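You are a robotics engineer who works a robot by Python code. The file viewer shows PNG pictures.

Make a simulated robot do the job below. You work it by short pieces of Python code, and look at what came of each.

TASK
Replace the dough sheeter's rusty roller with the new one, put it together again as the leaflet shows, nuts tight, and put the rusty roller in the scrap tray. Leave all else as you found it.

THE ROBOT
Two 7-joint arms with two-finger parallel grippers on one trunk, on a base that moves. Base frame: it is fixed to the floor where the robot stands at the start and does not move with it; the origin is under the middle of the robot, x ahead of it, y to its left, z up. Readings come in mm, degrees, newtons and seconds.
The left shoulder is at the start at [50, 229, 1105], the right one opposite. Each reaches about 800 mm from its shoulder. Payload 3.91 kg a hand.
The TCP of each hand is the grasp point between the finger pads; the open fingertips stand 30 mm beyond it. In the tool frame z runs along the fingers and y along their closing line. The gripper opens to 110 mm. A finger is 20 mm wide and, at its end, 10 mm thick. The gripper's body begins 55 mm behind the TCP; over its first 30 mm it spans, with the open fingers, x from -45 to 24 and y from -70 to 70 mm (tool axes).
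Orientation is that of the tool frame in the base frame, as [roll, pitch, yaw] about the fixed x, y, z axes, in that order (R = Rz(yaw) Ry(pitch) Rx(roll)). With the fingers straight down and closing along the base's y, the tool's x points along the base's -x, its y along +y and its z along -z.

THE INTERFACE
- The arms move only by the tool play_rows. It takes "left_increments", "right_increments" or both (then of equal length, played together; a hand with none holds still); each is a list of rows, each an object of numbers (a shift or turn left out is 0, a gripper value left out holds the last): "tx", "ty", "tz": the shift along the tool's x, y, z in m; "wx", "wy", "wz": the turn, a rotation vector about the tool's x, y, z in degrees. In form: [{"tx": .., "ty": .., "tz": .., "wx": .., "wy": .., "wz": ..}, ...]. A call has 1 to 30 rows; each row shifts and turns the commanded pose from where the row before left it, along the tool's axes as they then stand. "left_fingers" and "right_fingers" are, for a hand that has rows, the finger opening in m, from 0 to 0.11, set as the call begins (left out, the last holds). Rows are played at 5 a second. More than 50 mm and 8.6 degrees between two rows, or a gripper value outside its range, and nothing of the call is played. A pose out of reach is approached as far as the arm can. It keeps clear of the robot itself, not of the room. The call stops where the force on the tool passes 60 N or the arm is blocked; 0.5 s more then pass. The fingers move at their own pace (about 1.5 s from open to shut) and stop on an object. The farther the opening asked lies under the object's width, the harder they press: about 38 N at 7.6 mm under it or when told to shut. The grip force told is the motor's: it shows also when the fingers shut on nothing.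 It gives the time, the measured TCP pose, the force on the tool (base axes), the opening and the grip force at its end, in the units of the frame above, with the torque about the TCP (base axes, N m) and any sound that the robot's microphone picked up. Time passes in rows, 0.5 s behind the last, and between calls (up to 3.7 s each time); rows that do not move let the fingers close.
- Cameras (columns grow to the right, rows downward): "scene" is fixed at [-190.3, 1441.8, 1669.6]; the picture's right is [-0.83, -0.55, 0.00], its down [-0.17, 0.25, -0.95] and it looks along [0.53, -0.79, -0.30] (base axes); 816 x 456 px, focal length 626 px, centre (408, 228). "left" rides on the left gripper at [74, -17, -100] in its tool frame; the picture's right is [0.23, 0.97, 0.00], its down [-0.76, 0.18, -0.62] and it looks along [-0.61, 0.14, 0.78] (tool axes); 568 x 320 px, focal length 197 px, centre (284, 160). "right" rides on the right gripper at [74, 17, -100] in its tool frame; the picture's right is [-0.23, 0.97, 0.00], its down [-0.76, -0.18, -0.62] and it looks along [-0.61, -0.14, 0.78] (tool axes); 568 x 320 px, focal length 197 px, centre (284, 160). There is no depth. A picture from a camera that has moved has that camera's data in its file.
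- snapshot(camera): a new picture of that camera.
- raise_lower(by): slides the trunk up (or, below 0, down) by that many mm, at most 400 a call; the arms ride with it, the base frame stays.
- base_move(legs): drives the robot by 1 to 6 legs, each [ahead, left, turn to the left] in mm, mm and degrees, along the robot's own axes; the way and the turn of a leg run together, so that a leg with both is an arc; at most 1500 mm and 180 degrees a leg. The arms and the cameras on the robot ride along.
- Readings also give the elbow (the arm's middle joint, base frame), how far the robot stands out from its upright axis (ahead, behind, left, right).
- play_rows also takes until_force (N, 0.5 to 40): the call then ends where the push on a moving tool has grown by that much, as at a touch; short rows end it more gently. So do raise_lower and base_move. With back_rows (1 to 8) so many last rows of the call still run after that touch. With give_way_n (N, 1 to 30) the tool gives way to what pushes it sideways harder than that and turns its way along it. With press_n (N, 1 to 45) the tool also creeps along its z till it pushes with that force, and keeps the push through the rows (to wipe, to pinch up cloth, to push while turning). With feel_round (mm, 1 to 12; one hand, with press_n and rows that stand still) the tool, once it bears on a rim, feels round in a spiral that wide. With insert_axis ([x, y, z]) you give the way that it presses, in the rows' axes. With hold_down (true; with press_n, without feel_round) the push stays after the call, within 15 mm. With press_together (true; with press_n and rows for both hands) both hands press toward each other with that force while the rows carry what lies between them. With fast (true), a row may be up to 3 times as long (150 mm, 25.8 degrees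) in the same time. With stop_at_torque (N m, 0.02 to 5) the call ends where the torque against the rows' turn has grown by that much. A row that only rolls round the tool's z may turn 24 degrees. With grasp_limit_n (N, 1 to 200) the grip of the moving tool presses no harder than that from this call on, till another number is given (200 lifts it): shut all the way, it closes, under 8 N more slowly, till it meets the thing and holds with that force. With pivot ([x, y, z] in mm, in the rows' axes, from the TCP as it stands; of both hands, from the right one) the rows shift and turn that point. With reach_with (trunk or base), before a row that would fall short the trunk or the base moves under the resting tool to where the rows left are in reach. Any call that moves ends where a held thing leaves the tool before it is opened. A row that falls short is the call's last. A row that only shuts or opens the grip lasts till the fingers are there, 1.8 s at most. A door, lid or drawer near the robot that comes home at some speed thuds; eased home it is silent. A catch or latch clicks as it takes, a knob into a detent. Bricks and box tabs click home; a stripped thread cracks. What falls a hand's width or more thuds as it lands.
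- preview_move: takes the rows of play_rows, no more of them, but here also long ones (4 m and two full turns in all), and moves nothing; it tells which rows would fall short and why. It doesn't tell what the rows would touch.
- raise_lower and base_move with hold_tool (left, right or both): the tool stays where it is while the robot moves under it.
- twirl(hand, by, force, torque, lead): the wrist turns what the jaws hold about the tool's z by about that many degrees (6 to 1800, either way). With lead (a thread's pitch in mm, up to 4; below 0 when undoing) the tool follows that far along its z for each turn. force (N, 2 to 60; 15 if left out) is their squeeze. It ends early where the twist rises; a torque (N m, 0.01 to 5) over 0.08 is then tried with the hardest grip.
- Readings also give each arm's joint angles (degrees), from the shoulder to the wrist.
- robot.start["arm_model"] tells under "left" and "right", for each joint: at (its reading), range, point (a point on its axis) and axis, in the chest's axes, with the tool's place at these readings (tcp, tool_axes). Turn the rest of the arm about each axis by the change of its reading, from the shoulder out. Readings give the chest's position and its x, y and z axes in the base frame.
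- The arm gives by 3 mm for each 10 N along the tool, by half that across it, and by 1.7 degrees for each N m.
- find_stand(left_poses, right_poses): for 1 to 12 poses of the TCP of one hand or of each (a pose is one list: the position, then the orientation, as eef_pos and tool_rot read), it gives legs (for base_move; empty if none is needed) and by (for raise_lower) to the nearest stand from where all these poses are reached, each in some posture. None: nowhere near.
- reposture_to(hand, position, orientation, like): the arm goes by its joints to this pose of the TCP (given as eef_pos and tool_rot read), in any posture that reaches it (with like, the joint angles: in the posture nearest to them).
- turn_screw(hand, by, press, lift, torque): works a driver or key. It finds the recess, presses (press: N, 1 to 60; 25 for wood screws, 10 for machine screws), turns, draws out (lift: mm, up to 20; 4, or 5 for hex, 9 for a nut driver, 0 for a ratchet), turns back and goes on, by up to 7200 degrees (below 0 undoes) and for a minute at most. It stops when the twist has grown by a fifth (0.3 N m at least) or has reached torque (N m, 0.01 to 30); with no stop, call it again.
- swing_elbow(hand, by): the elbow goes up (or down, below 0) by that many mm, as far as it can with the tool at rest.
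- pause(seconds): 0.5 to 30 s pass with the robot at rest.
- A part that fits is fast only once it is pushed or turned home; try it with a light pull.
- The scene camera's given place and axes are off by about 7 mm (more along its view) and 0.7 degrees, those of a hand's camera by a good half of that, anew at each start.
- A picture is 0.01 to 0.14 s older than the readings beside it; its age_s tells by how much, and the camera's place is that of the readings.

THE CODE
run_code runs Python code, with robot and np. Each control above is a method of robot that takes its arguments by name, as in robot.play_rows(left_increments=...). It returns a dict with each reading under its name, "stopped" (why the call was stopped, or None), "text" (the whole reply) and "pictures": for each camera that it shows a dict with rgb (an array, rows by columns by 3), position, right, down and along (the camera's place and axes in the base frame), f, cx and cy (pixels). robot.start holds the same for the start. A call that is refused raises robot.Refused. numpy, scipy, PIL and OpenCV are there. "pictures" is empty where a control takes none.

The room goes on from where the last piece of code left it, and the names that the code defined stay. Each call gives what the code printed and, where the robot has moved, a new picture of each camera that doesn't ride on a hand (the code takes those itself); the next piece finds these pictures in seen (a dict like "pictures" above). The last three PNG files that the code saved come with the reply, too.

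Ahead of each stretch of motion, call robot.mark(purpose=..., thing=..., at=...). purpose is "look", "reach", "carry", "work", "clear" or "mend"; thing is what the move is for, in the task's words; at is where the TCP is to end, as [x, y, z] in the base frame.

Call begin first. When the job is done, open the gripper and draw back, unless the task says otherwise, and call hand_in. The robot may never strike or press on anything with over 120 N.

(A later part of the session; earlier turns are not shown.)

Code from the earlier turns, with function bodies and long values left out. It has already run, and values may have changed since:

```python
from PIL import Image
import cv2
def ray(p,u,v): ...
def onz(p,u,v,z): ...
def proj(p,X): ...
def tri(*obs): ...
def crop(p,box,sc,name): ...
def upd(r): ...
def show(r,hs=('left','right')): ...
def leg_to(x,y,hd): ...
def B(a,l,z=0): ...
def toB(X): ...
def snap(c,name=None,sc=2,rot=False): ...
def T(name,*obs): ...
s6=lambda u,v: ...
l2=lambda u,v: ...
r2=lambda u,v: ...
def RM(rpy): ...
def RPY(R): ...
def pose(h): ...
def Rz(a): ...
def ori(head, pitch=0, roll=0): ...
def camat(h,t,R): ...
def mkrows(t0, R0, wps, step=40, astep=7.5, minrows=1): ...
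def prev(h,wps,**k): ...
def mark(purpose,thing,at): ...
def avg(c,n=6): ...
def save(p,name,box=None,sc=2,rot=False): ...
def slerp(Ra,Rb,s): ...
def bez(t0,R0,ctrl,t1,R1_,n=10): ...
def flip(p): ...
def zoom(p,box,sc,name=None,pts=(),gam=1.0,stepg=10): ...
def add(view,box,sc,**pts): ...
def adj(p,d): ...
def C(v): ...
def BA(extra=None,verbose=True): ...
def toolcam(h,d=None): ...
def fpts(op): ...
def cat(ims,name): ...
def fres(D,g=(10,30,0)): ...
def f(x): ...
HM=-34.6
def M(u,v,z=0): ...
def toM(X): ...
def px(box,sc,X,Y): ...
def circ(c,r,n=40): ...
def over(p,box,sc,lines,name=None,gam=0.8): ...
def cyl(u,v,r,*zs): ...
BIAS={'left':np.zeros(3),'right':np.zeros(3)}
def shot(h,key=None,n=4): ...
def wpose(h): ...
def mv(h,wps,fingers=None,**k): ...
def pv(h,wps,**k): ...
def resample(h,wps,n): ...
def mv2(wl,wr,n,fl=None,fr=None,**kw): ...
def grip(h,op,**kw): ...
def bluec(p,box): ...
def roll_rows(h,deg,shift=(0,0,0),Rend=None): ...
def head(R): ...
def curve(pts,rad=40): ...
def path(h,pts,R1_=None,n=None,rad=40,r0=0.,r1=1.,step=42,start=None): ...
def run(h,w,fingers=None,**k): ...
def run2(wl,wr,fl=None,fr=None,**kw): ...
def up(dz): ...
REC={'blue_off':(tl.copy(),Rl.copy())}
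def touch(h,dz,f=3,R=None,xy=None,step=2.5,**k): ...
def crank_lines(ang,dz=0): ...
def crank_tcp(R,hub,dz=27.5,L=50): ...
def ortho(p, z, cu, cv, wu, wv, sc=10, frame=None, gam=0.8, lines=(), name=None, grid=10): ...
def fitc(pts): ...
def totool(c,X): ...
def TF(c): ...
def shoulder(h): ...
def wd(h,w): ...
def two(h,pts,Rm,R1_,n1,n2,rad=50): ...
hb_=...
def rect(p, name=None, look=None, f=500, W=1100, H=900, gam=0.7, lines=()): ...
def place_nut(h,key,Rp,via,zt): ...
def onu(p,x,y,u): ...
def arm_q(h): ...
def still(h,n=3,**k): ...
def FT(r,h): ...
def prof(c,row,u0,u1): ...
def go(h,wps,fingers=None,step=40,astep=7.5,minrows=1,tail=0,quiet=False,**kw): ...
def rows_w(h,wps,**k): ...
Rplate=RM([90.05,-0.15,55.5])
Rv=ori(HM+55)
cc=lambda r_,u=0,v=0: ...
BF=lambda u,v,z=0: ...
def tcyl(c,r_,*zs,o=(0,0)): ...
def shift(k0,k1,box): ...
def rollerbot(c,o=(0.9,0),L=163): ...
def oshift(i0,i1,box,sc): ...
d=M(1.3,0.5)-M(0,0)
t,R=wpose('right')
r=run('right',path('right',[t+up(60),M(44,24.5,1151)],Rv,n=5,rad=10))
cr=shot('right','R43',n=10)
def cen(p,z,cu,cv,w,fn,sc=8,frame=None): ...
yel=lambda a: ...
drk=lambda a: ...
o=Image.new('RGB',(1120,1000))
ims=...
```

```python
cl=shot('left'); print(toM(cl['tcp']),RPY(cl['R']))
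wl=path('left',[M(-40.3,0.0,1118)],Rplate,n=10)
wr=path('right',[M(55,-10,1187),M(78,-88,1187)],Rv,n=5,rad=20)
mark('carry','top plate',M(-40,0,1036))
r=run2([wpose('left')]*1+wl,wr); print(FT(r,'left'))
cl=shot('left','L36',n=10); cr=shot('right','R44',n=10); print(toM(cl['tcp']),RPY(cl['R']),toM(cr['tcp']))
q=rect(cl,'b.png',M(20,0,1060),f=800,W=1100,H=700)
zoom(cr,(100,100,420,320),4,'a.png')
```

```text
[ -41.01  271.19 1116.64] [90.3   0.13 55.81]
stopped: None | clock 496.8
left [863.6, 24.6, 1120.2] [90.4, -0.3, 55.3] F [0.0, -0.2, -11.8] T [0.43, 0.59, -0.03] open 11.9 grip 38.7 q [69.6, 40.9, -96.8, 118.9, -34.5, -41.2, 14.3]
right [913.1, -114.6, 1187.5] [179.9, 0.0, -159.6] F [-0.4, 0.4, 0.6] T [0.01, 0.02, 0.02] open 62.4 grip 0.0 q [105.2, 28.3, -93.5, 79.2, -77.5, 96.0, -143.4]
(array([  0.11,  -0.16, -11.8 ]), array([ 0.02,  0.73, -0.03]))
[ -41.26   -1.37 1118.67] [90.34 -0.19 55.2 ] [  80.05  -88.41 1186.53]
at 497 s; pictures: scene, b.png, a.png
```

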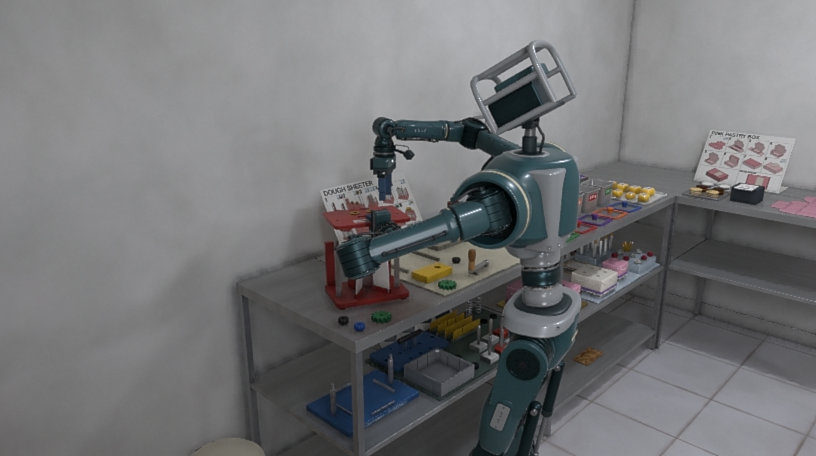

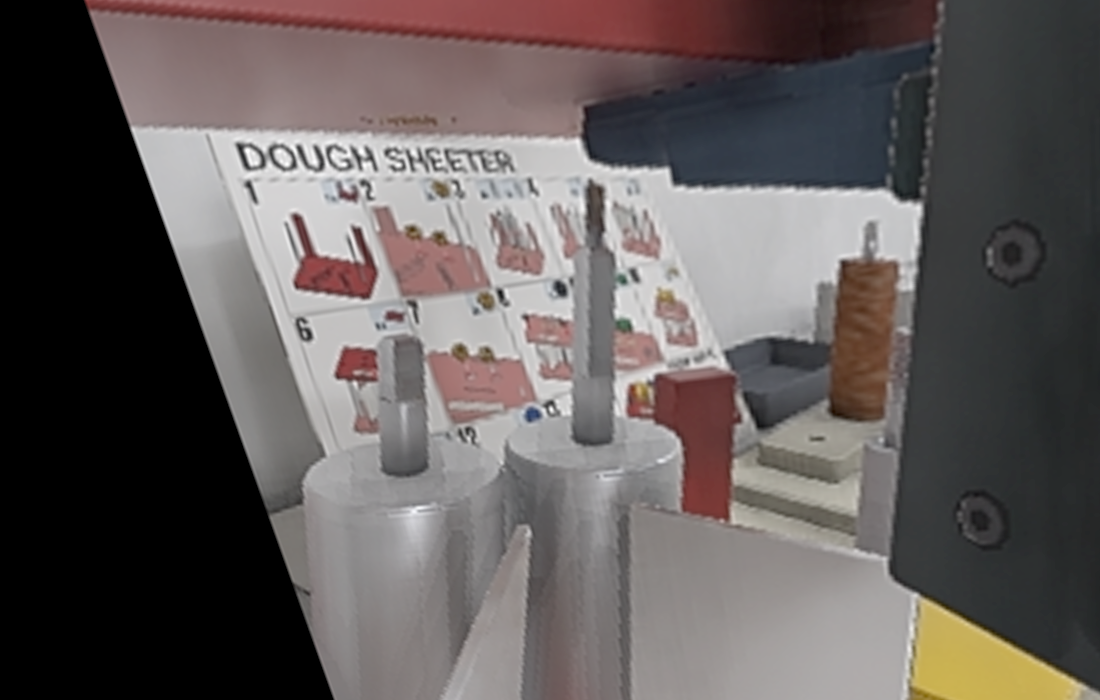

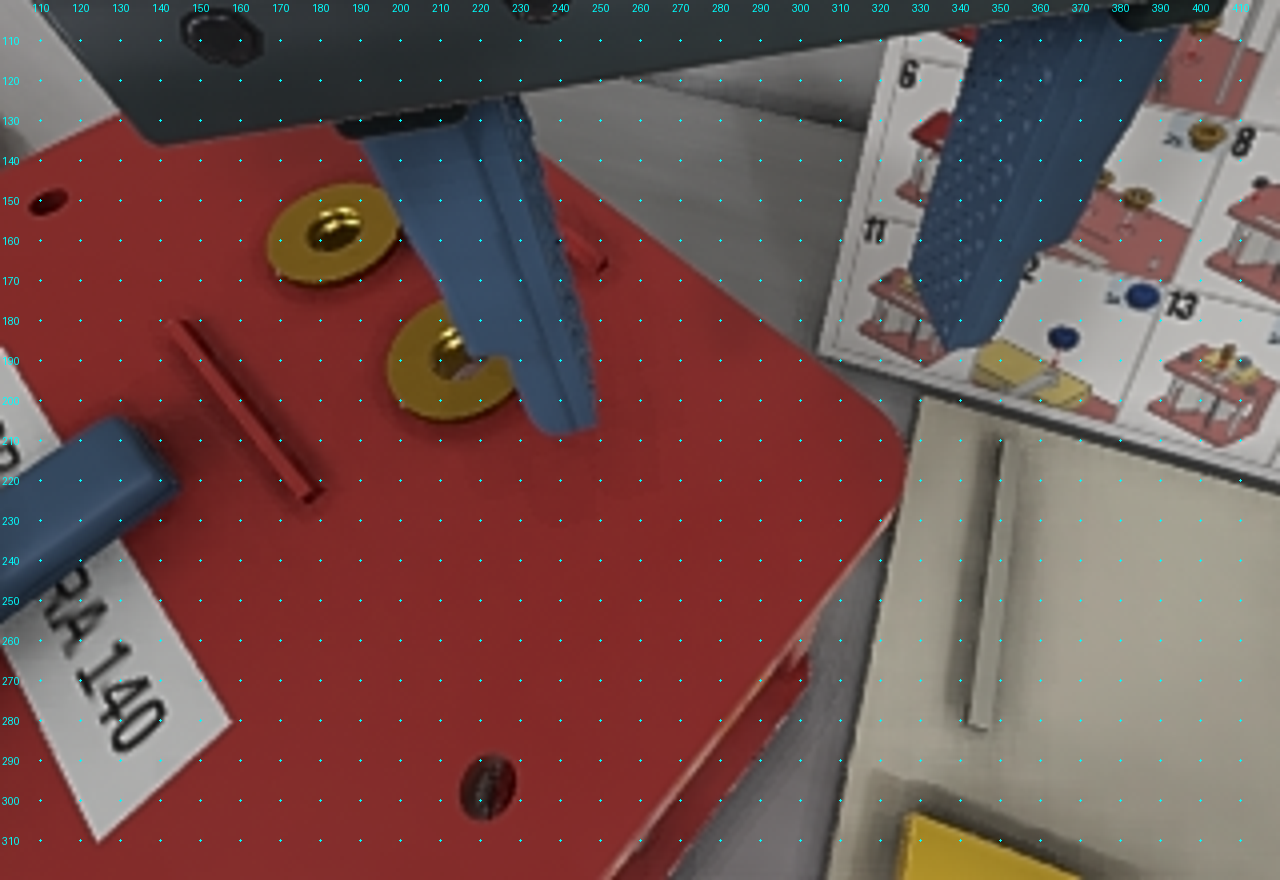

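```python
t,R=wpose('left'); d=M(0.7,2.0)-M(0,0)
Rplate=RM([90.05,-0.15,55.5])
r=upd(robot.play_rows(right_increments=[dict(tx=0.)]*8,right_fingers=0.02,left_increments=rows_w('left',[(t+d+up(-8),Rplate),(t+d+up(-32),Rplate)],step=4.2,astep=5)[:8] ,until_force=4)) if False else None
a=rows_w('left',[(t+d+up(-8),Rplate),(t+d+up(-32),Rplate)],step=4.5,astep=5)
r=upd(robot.play_rows(left_increments=a,right_increments=[dict(tx=0.)]*len(a),right_fingers=0.02,until_force=4)); show(r); print(FT(r,'left'))
cl=shot('left','L37',n=10); cr=shot('right','R45',n=10); print(toM(cl['tcp']),RPY(cl['R']),toM(cr['tcp']))
q=rect(cl,'b.png',M(20,0,1060),f=1200,W=1200,H=600)
zoom(cr,(110,130,330,320),6,'a.png')
```

```text
stopped: None | clock 498.7
left [865.6, 26.3, 1087.1] [89.9, 0.1, 55.5] F [0.9, -1.0, -12.2] T [0.44, 0.56, 0.02] open 11.9 grip 38.3 q [63.9, 40.0, -95.9, 115.1, -42.2, -40.2, 17.8]
right [913.6, -114.2, 1187.3] [179.9, 0.0, -159.6] F [-0.5, -0.3, -0.2] T [-0.05, -0.02, 0.0] open 20.2 grip 0.0 q [105.1, 28.2, -93.5, 78.9, -77.5, 96.0, -143.5]
(array([  1.31,  -0.31, -12.2 ]), array([0.04, 0.71, 0.02]))
[ -38.98   -1.44 1086.99] [89.84 -0.15 55.57] [  79.71  -86.83 1185.8 ]
at 499 s; pictures: scene, b.png, a.png
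```

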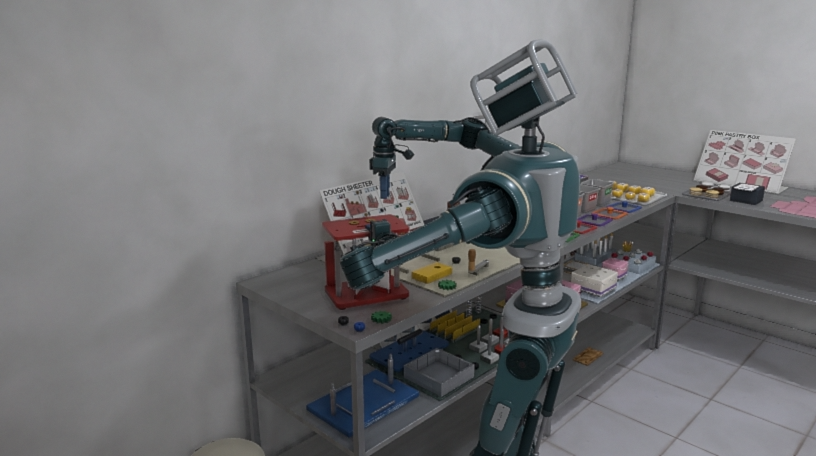

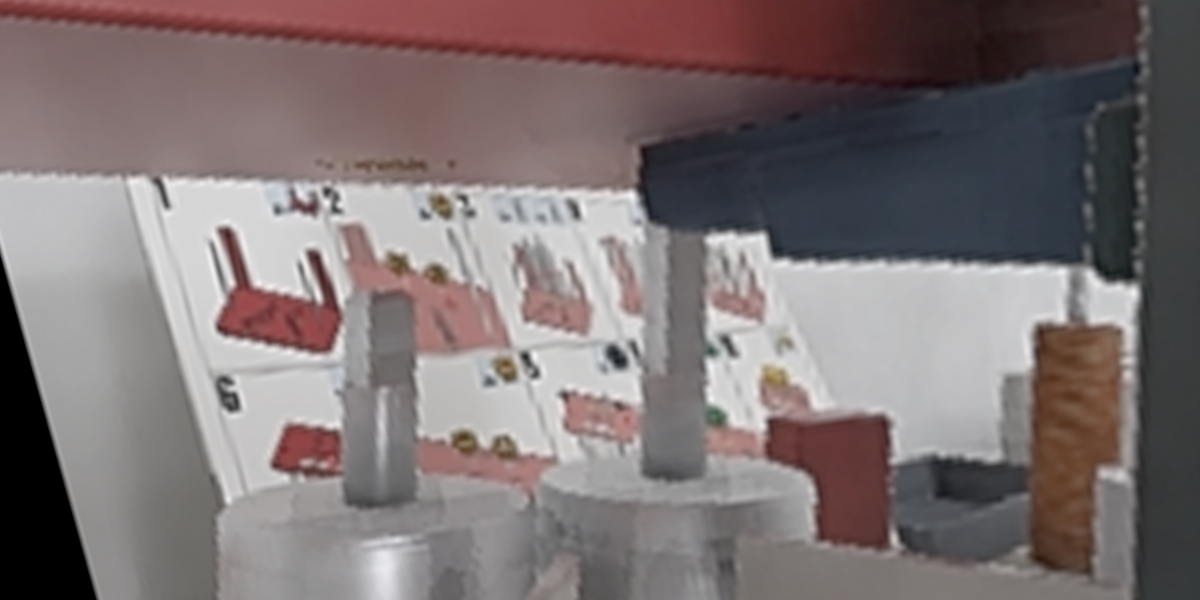

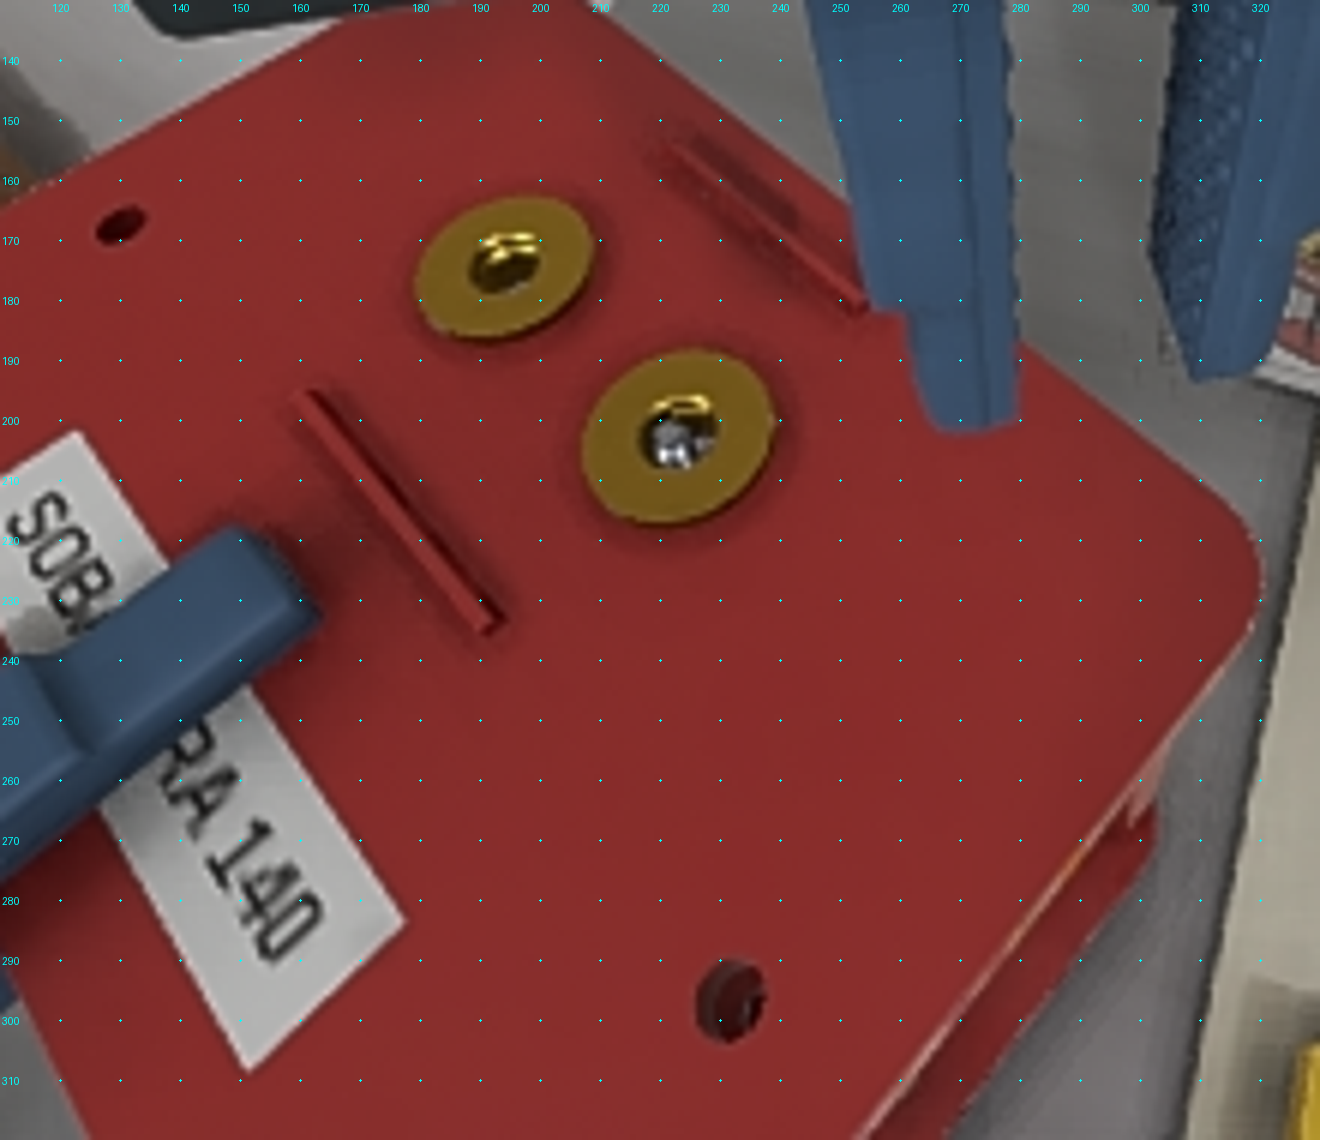

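```python
b1=cen(cr,1097,45,-27,24,yel); b2=cen(cr,1097,45,26,24,yel); print(b1,b2,[cen(cr,1093.3,0,v,10,drk) for v in(94.7,-94.7)])
a=ortho(cr,1097.5,45,-27,19,19,sc=20,grid=5,lines=[cc(16,*b1[:2]),cc(3,*b1[:2]),cc(6.7,*b1[:2])])
b=ortho(cr,1061.3,0,-95,19,19,sc=20,grid=5,gam=0.5)
cat([a,b],'a.png')
q=rect(cl,'b.png',M(45,26,1068),f=3000,W=800,H=700)
```

```text
[ 45.9  -25.78  31.95] [45.6  27.06 31.96] [array([ 0.41, 95.56,  8.39]), array([  0.34, -94.79,   8.66])]
at 499 s; pictures: a.png, b.png
```

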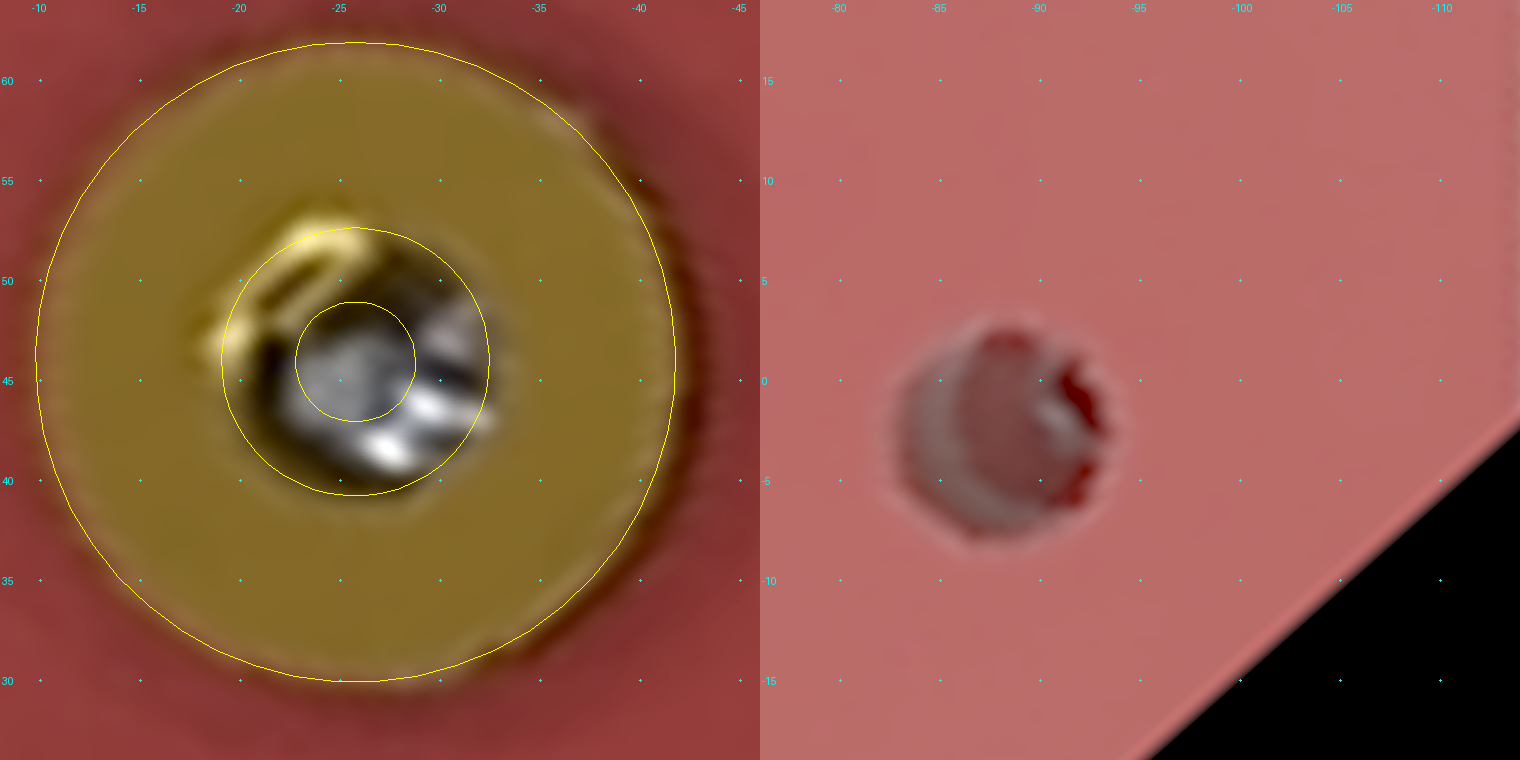

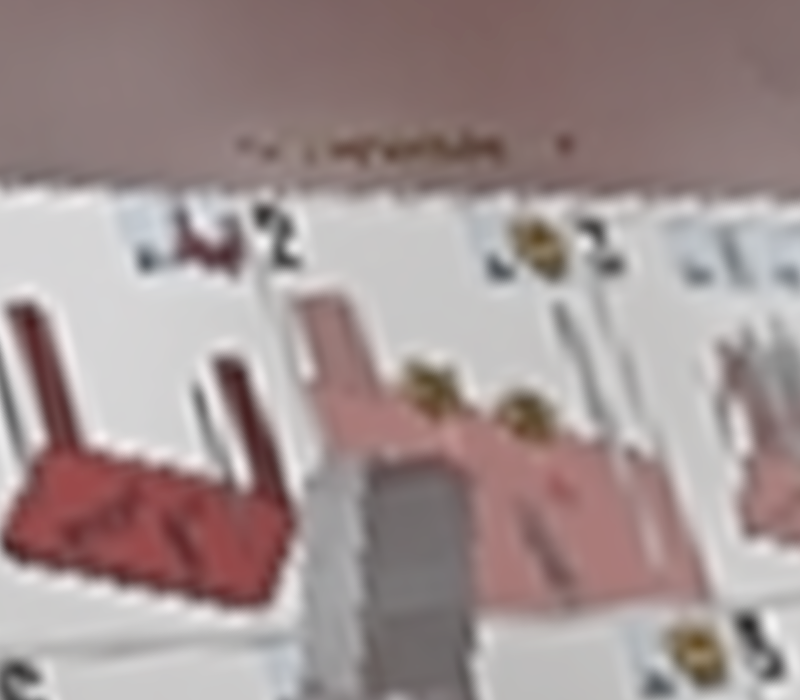

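```python
t,R=wpose('left'); d=M(-1.1,0.85)-M(0,0)
r=mv('left',[(t+d+up(-1),R),(t+d+up(-18),R)],step=2.2,until_force=3,tail=2); print(FT(r,'left'))
cl=shot('left','L38',n=10); cr=shot('right','R46',n=10); print(toM(cl['tcp']),RPY(cl['R']),toM(cr['tcp']))
zf=1097-18
b1=cen(cr,zf,45,-27,24,yel); b2=cen(cr,zf,45,26,24,yel); print(b1,b2,[cen(cr,zf-3.7,0,v,10,drk) for v in(94.7,-94.7)])
zoom(cr,(110,150,290,320),6,'a.png',gam=0.7)
q=rect(cl,'b.png',M(45,0,1058),f=2000,W=1100,H=500)
```

```text
stopped: None | clock 501.3
left [864.3, 27.9, 1068.9] [89.9, 0.1, 55.5] F [0.1, 0.1, -12.7] T [0.43, 0.57, -0.03] open 11.9 grip 38.9 q [60.9, 39.8, -95.5, 113.1, -46.5, -39.3, 20.0]
  err [-0.88  0.28 -0.2 ] [0. 0. 0.]
(array([ -0.09,   0.18, -11.98]), array([ 0.03,  0.71, -0.03]))
[ -40.41    1.32 1069.11] [89.82 -0.08 55.51] [  79.64  -86.88 1185.81]
[ 44.71 -24.63  31.84] [44.47 28.18 31.89] [array([-0.65, 96.64,  8.49]), array([ -0.9 , -93.51,   8.67])]
at 501 s; pictures: scene, a.png, b.png
```

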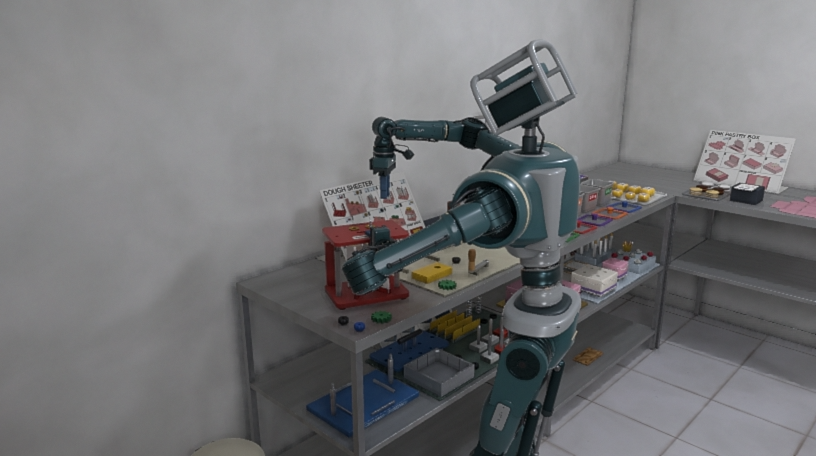

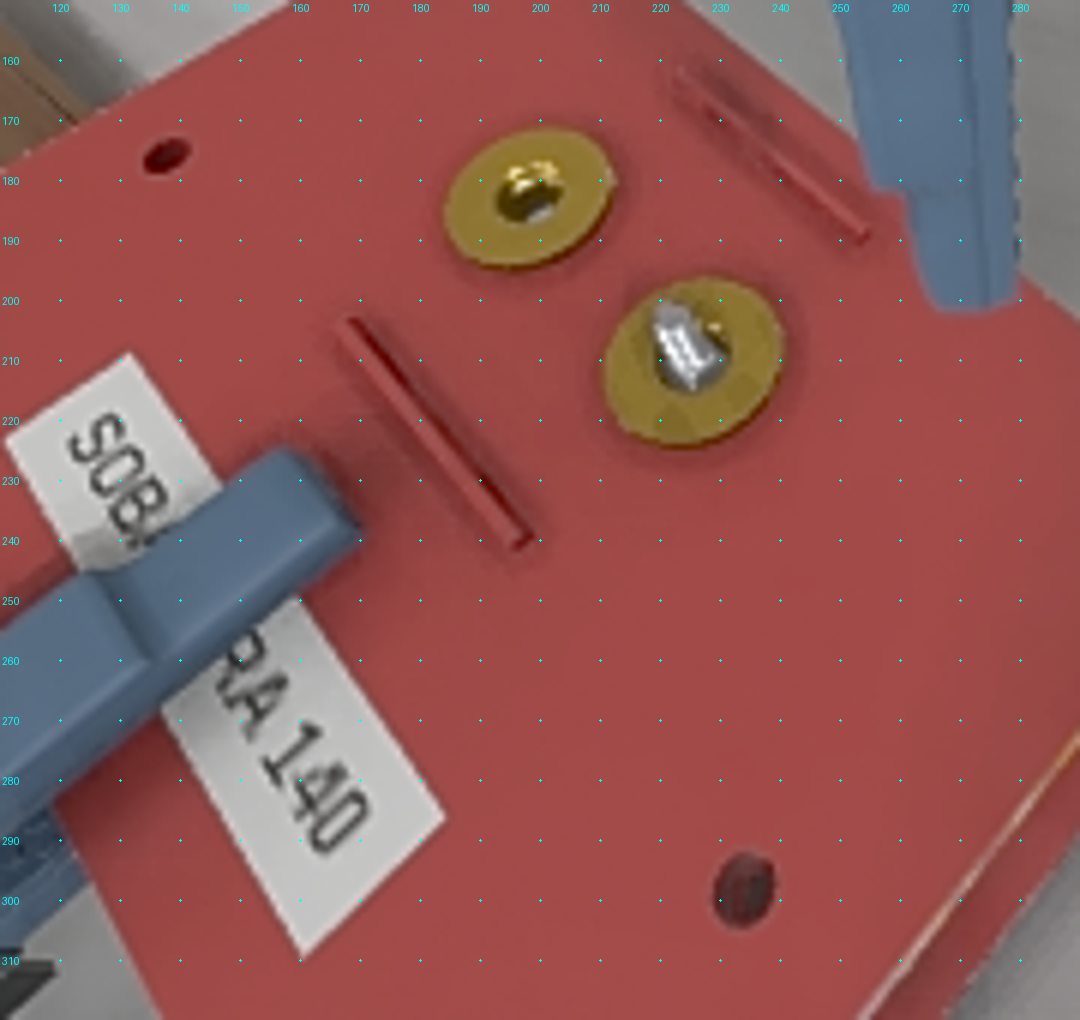

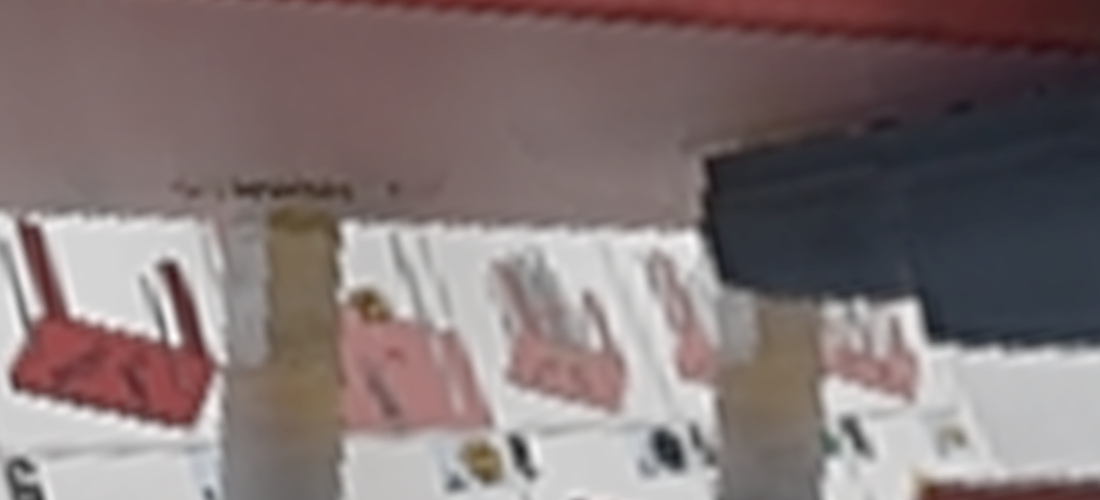

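```python
t,R=wpose('left')
r=mv('left',[(t+up(-14),R)],step=1.5,until_force=3,tail=2); print(FT(r,'left'))
cl=shot('left','L39',n=6); cr=shot('right','R47',n=8); print(toM(cl['tcp']),RPY(cl['R']))
zf=cl['tcp'][2]+10
b1=cen(cr,zf,45,-27,24,yel); b2=cen(cr,zf,45,26,24,yel); print(b1,b2)
zoom(cr,(110,150,290,320),6,'a.png',gam=0.7)
```

```text
stopped: None | clock 503.9
left [865.5, 28.1, 1055.0] [89.9, 0.1, 55.4] F [1.3, 0.5, -10.9] T [0.44, 0.58, 0.04] open 11.9 grip 37.8 q [58.8, 39.2, -95.2, 111.1, -49.7, -38.8, 21.8]
  err [1.2 0.2 0.1] [ 0.  -0.  -0.1]
(array([ -0.07,   0.27, -12.13]), array([0.03, 0.73, 0.04]))
[ -41.39    0.76 1056.3 ] [89.91  0.04 55.48]
[ 44.49 -26.08  31.25] [44.55 27.18 31.59]
at 504 s; pictures: scene, a.png
```

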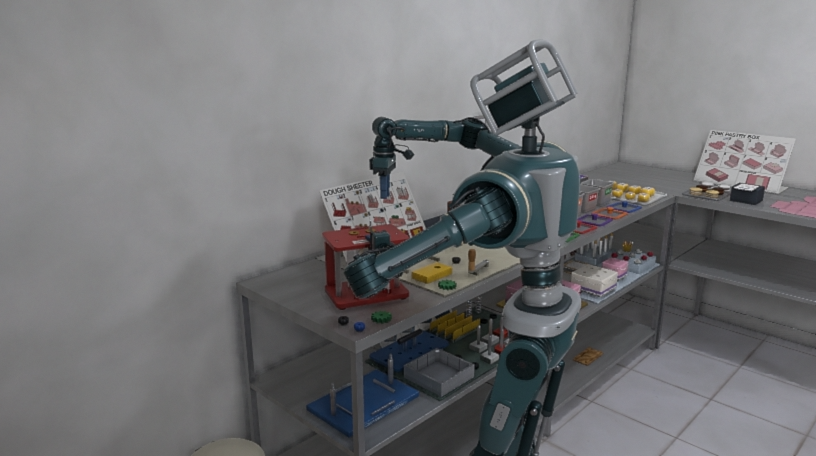

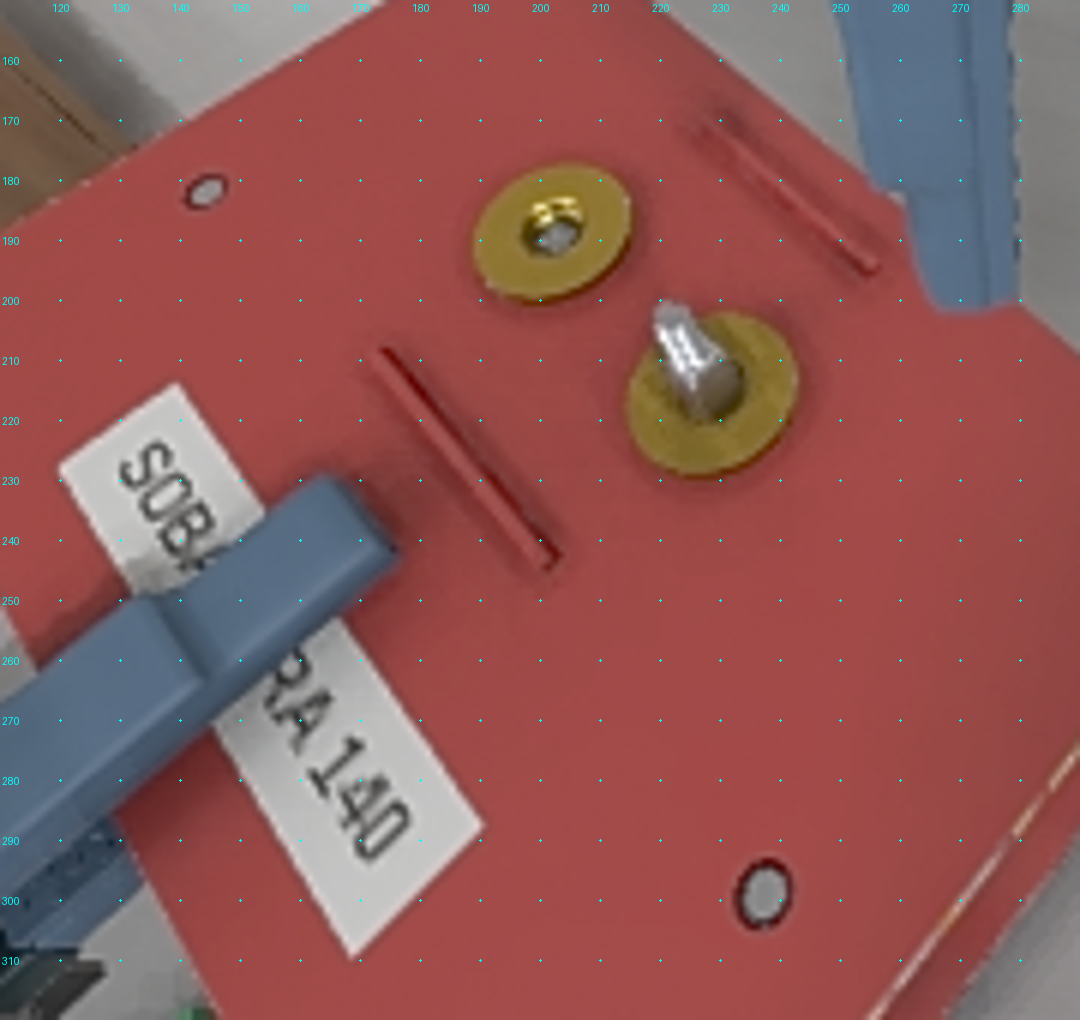

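```python
t,R=wpose('left')
r=mv('left',[(t+up(-27),R)],step=1.8,until_force=10,tail=2); print(FT(r,'left'))
cl=shot('left','L40',n=6); cr=shot('right','R48',n=8); print(toM(cl['tcp']),RPY(cl['R']))
zf=1046
b1=cen(cr,zf,45,-27,24,yel); b2=cen(cr,zf,45,26,24,yel); print(b1,b2)
zoom(cr,(110,150,290,320),6,'a.png',gam=0.7)
cat([rect(C(k),None,M(10,20,1030),f=800,W=700,H=400)['im'] for k in('L32','L40')],'b.png')
```

```text
stopped: stopped in row 15 (left hand): the force on the tool changed by as much as was asked; the commanded pose now lies on the row's line, as far along as the tool got | clock 507.5
left [865.3, 28.2, 1034.8] [88.8, -0.1, 55.6] F [0.2, -1.1, -4.1] T [0.22, 0.43, -0.02] open 11.9 grip 37.7 q [54.9, 38.1, -94.1, 107.6, -57.0, -38.2, 26.2]
  err [-0.2  0.1  6.8] [-0.46 -1.02  0.2 ]
(array([ 0.79, -0.79, -4.1 ]), array([-0.06,  0.48, -0.02]))
[ -41.21    1.11 1035.12] [88.8  -0.05 55.5 ]
[ 44.66 -26.37  31.11] [45.12 27.55 31.42]
at 508 s; pictures: scene, a.png, b.png
```

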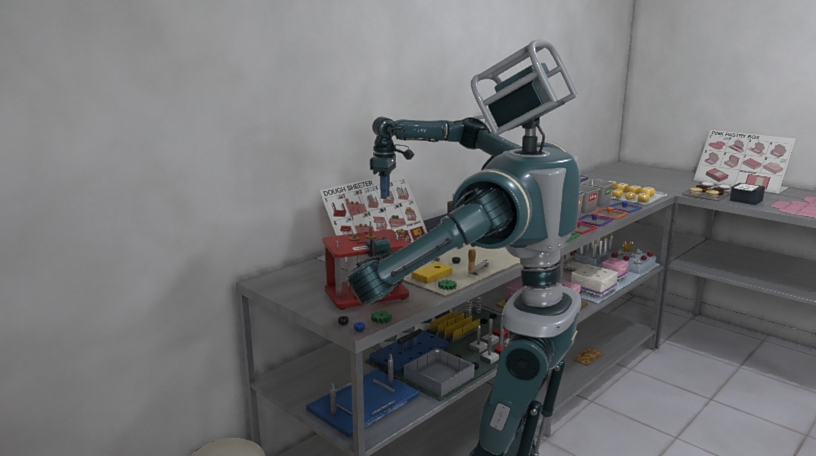

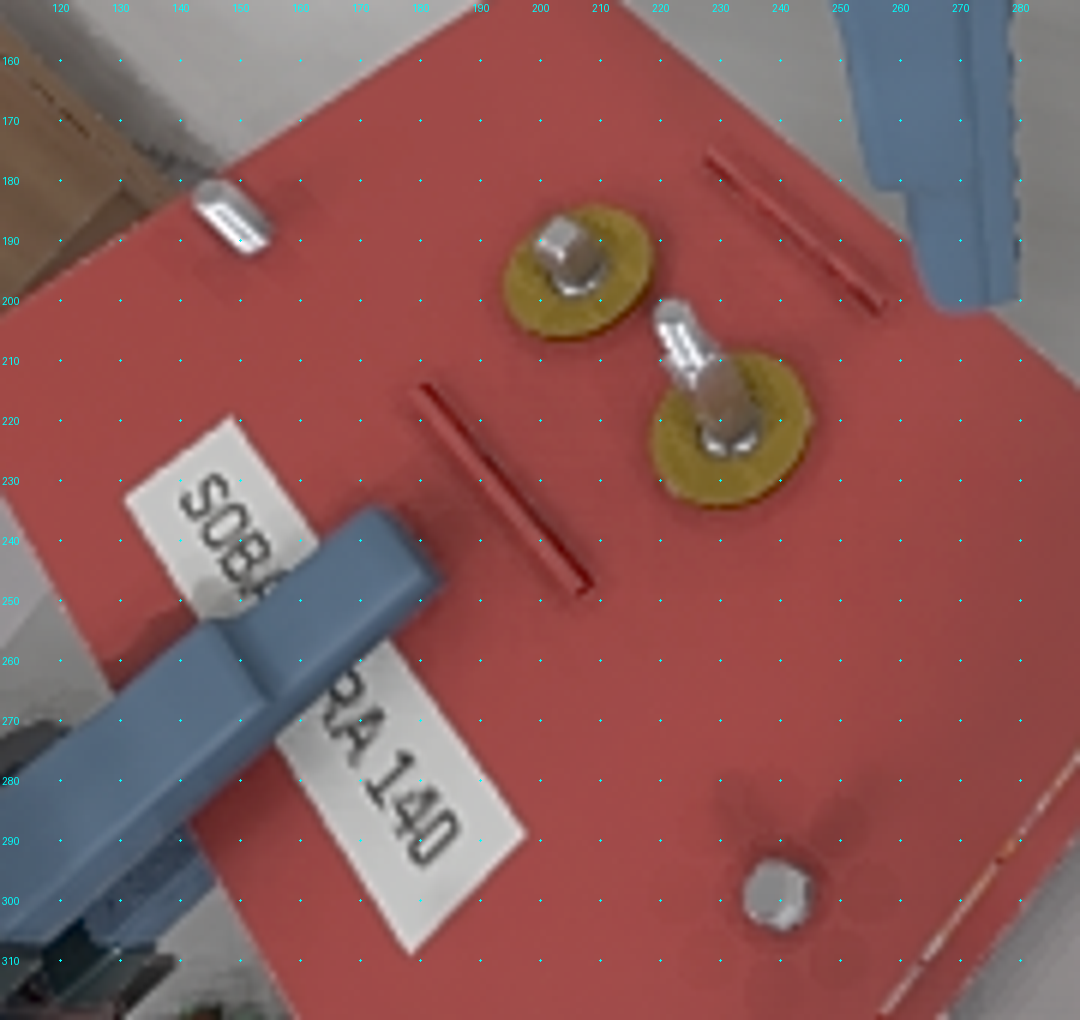

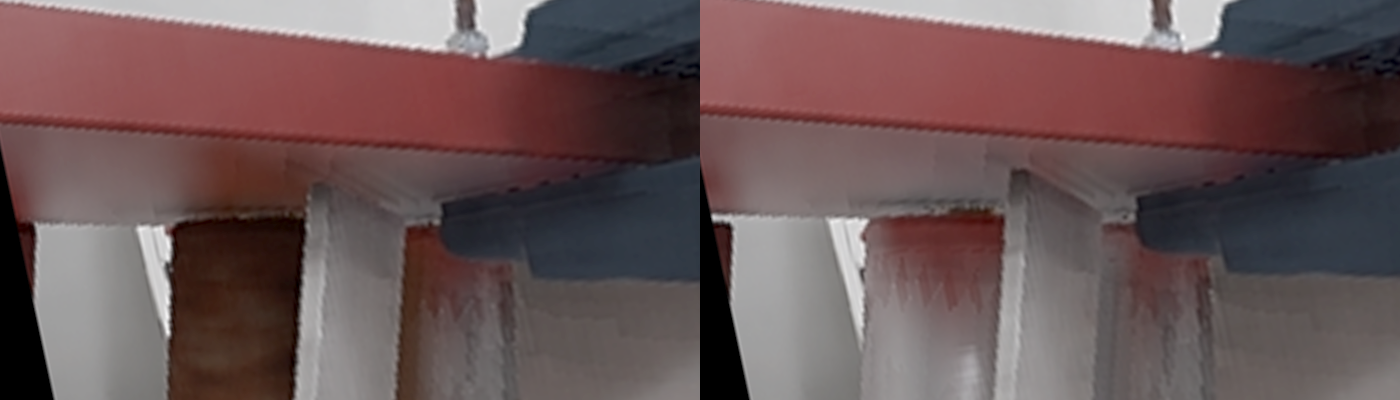

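```python
t,R=wpose('left')
r=mv('left',[(t+up(0.3),Rplate)],minrows=2,tail=1); print(FT(r,'left'))
mark('clear','top plate',M(-112,0,1036))
r=grip('left',34); print(FT(r,'left'))
cl=shot('left','L41',n=6); cr=shot('right','R49',n=8); print(toM(cl['tcp']),RPY(cl['R']))
print(cen(cr,1046,45,-27,24,yel),cen(cr,1046,45,26,24,yel))
zoom(cr,(110,150,290,320),5,'a.png',gam=0.7)
cat([rect(C(k),None,M(10,20,1030),f=800,W=750,H=400)['im'] for k in('L31','L41')],'b.png')
```

```text
stopped: None | clock 508.2
left [864.5, 27.4, 1036.3] [90.1, 0.0, 55.7] F [1.1, 1.1, -2.5] T [0.12, 0.24, 0.05] open 11.9 grip 38.0 q [55.9, 38.3, -94.6, 108.5, -53.5, -38.1, 23.8]
  err [-0.8 -0.8  1.2] [-0.1   0.13  0.2 ]
(array([ 0.28,  1.53, -2.5 ]), array([-0.04,  0.27,  0.05]))
stopped: None | clock 510.2
left [866.2, 27.8, 1034.3] [90.6, -0.3, 55.7] F [-0.1, 0.6, -0.1] T [0.01, 0.01, 0.0] open 33.7 grip 0.3 q [56.1, 38.2, -94.7, 108.3, -52.7, -37.8, 22.9]
(array([ 0.14,  0.51, -0.65]), array([0.  , 0.01, 0.  ]))
[ -40.14    1.21 1034.04] [90.68 -0.44 55.61]
[ 45.24 -26.79  31.01] [45.67 26.71 31.12]
at 510 s; pictures: scene, a.png, b.png
```

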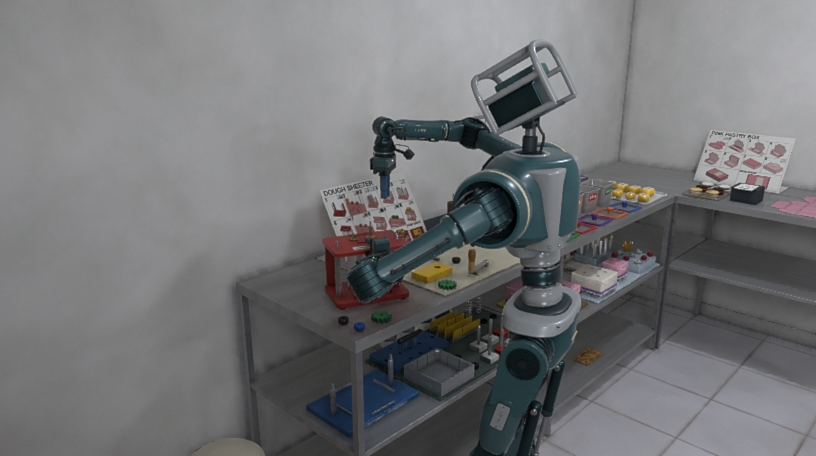

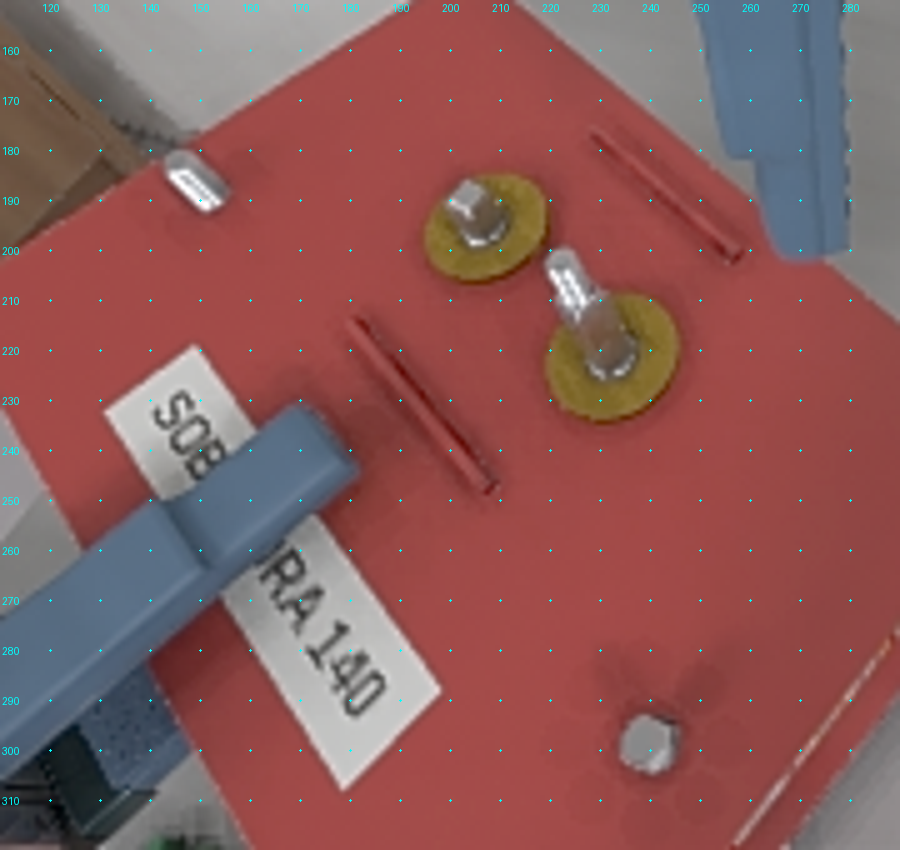

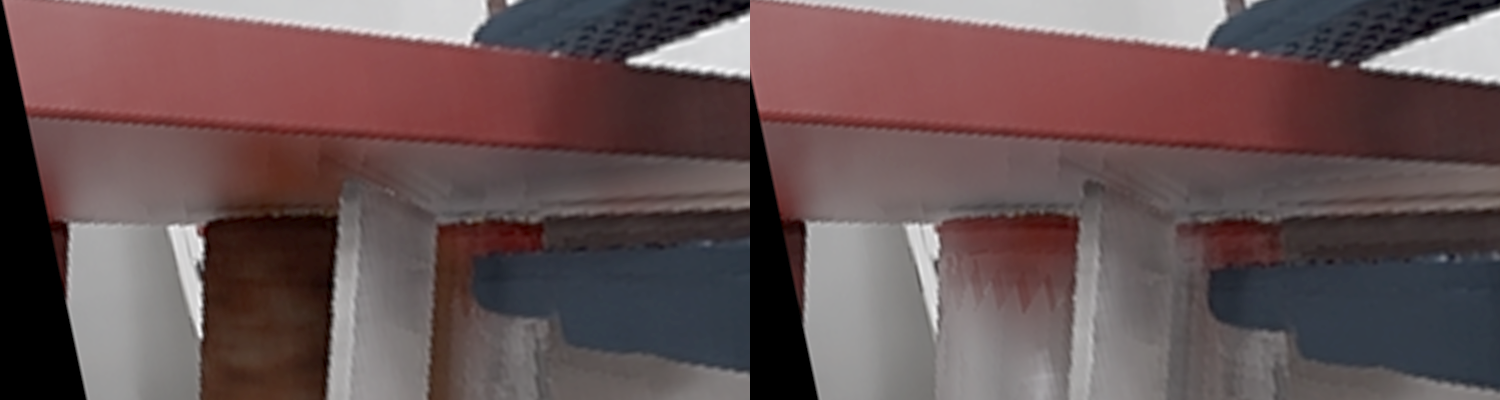

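```python
tn,Rn_=REC['nutL_park']; tm,Rm_=REC['nutR_park']
t,R=wpose('left')
w0=[(M(-60,0.5,1035.5),Rplate),(M(-95,0.5,1036),Rplate)]
wl=w0+path('left',[M(-128,5,1030),M(-140,110,1010),np.r_[tn[:2],985],tn+up(32)],ori(HM),rad=40,start=w0[-1],r1=0.9)
print(wd('left',wl),len(wl))
print([ (int(max(toM(p_+R_@q)[0] for q in hb_ if toM(p_+R_@q)[2]<1050 or q[2]>0)),int(min((p_+R_@q)[2] for q in hb_))) for p_,R_ in wl])
wr=path('right',[B(860,-120,1170),np.r_[tm[:2],1060],tm+up(32)],ori(-55),rad=70,n=len(wl)-4)
pv('left',wl,step=49.5,astep=8.5);pv('right',wr,step=49.5,astep=8.5)
```

```text
[375, 350, 332, 314, 302, 296, 296, 299, 307, 318, 332, 350, 370, 392, 413, 436, 459, 469, 471] 19
[(-29, 965), (-64, 965), (-68, 967), (-79, 969), (-86, 972), (-89, 976), (-91, 977), (-93, 974), (-95, 971), (-98, 969), (-102, 967), (-106, 964), (-111, 958), (-117, 949), (-122, 939), (-98, 928), (-99, 918), (-99, 906), (-99, 898)]
19 rows: every row is in reach
15 rows: every row is in reach
at 510 s; pictures: scene
```

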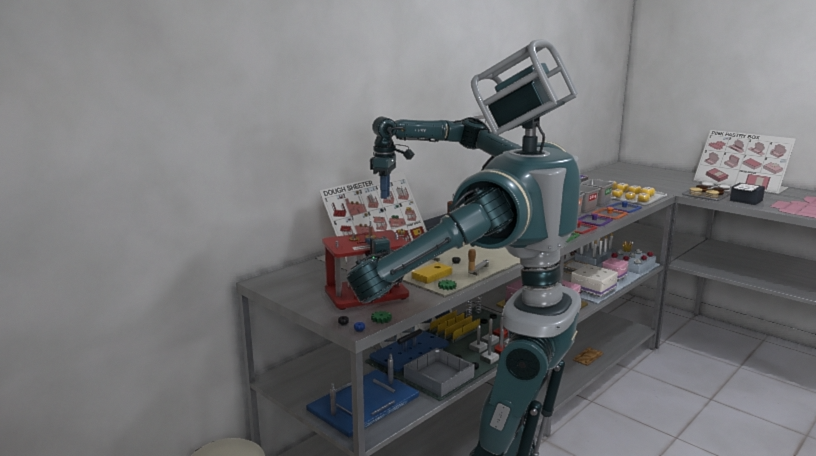

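```python
w0=[(M(-58,0.5,1035.5),Rplate),(M(-88,0.5,1036),Rplate),(M(-112,1,1036),Rplate)]
wl=w0+path('left',[M(-135,12,1030),M(-142,110,1010),np.r_[tn[:2],985],tn+up(32)],ori(HM),rad=40,start=w0[-1],r1=0.92)
wr=path('right',[B(860,-120,1170),np.r_[tm[:2],1060],tm+up(32)],ori(-55),rad=70,n=len(wl)-3)
mark('reach','black nuts',tn)
r=run2(wl,wr,fl=44,fr=44); print(r['left_elbow'])
cl=shot('left','L42',n=8); cr=shot('right','R50',n=8)
def nutview(c,z,sc=14,w=20): 
    zt=c['tcp'][2]-z; return ortho(c,zt,0,0,w,w,sc=sc,frame=TF(c),gam=0.5,grid=5,lines=[cc(4.2),cc(13.5)])
print(cl['tcp'],cr['tcp'])
cat([nutview(cl,880.4),nutview(cr,886.4)],'a.png')
```

```text
stopped: None | clock 515.2
left [849.2, 188.3, 930.6] [-179.9, -0.3, 145.3] F [0.1, -0.4, -0.3] T [0.03, 0.0, 0.0] open 43.8 grip 0.0 q [67.7, 34.9, -84.4, 86.3, 72.3, -81.9, 11.3]
right [807.5, -393.2, 935.1] [-179.8, -0.2, 125.3] F [-0.1, 0.2, 0.2] T [-0.01, 0.0, -0.02] open 44.2 grip 0.0 q [87.2, 74.7, -113.2, 102.7, -96.5, 65.0, -90.0]
[631.4, 386.0, 1166.6]
[850.66 187.36 930.19] [ 808.16 -395.92  935.33]
at 515 s; pictures: scene, a.png
```

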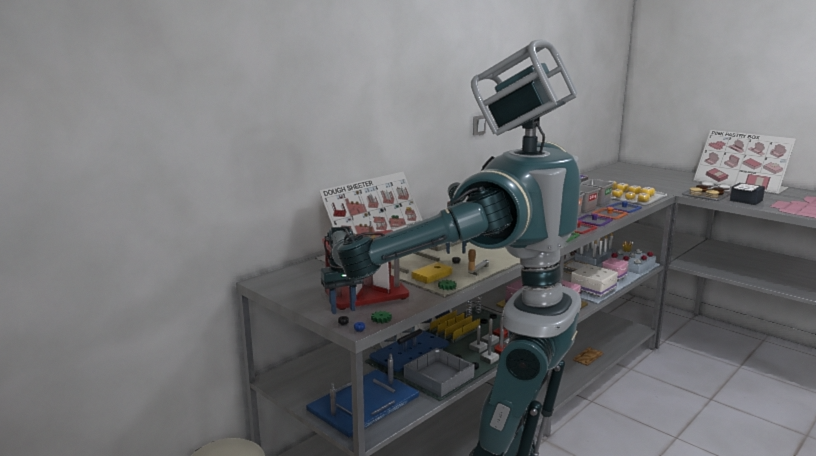

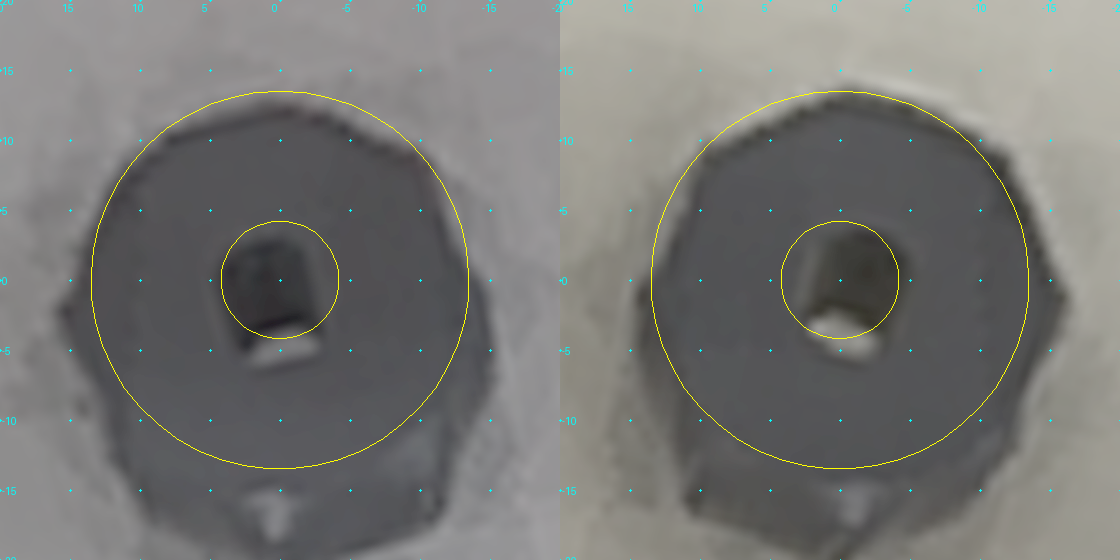

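```python
import inspect
cl=shot('left','L43');cr=shot('right','R51')
print(cl['tcp'],cr['tcp'],BIAS)
cat([Image.fromarray(cl['rgb']),Image.fromarray(cr['rgb'])],'a.png')
cat([nutview(cl,880.5),nutview(cr,886)],'b.png')
```

```text
[850.66 187.36 930.19] [ 808.16 -395.92  935.33] {'left': array([ 1.46, -0.94, -0.41]), 'right': array([ 0.66, -2.72,  0.23])}
at 515 s; pictures: a.png, b.png
```

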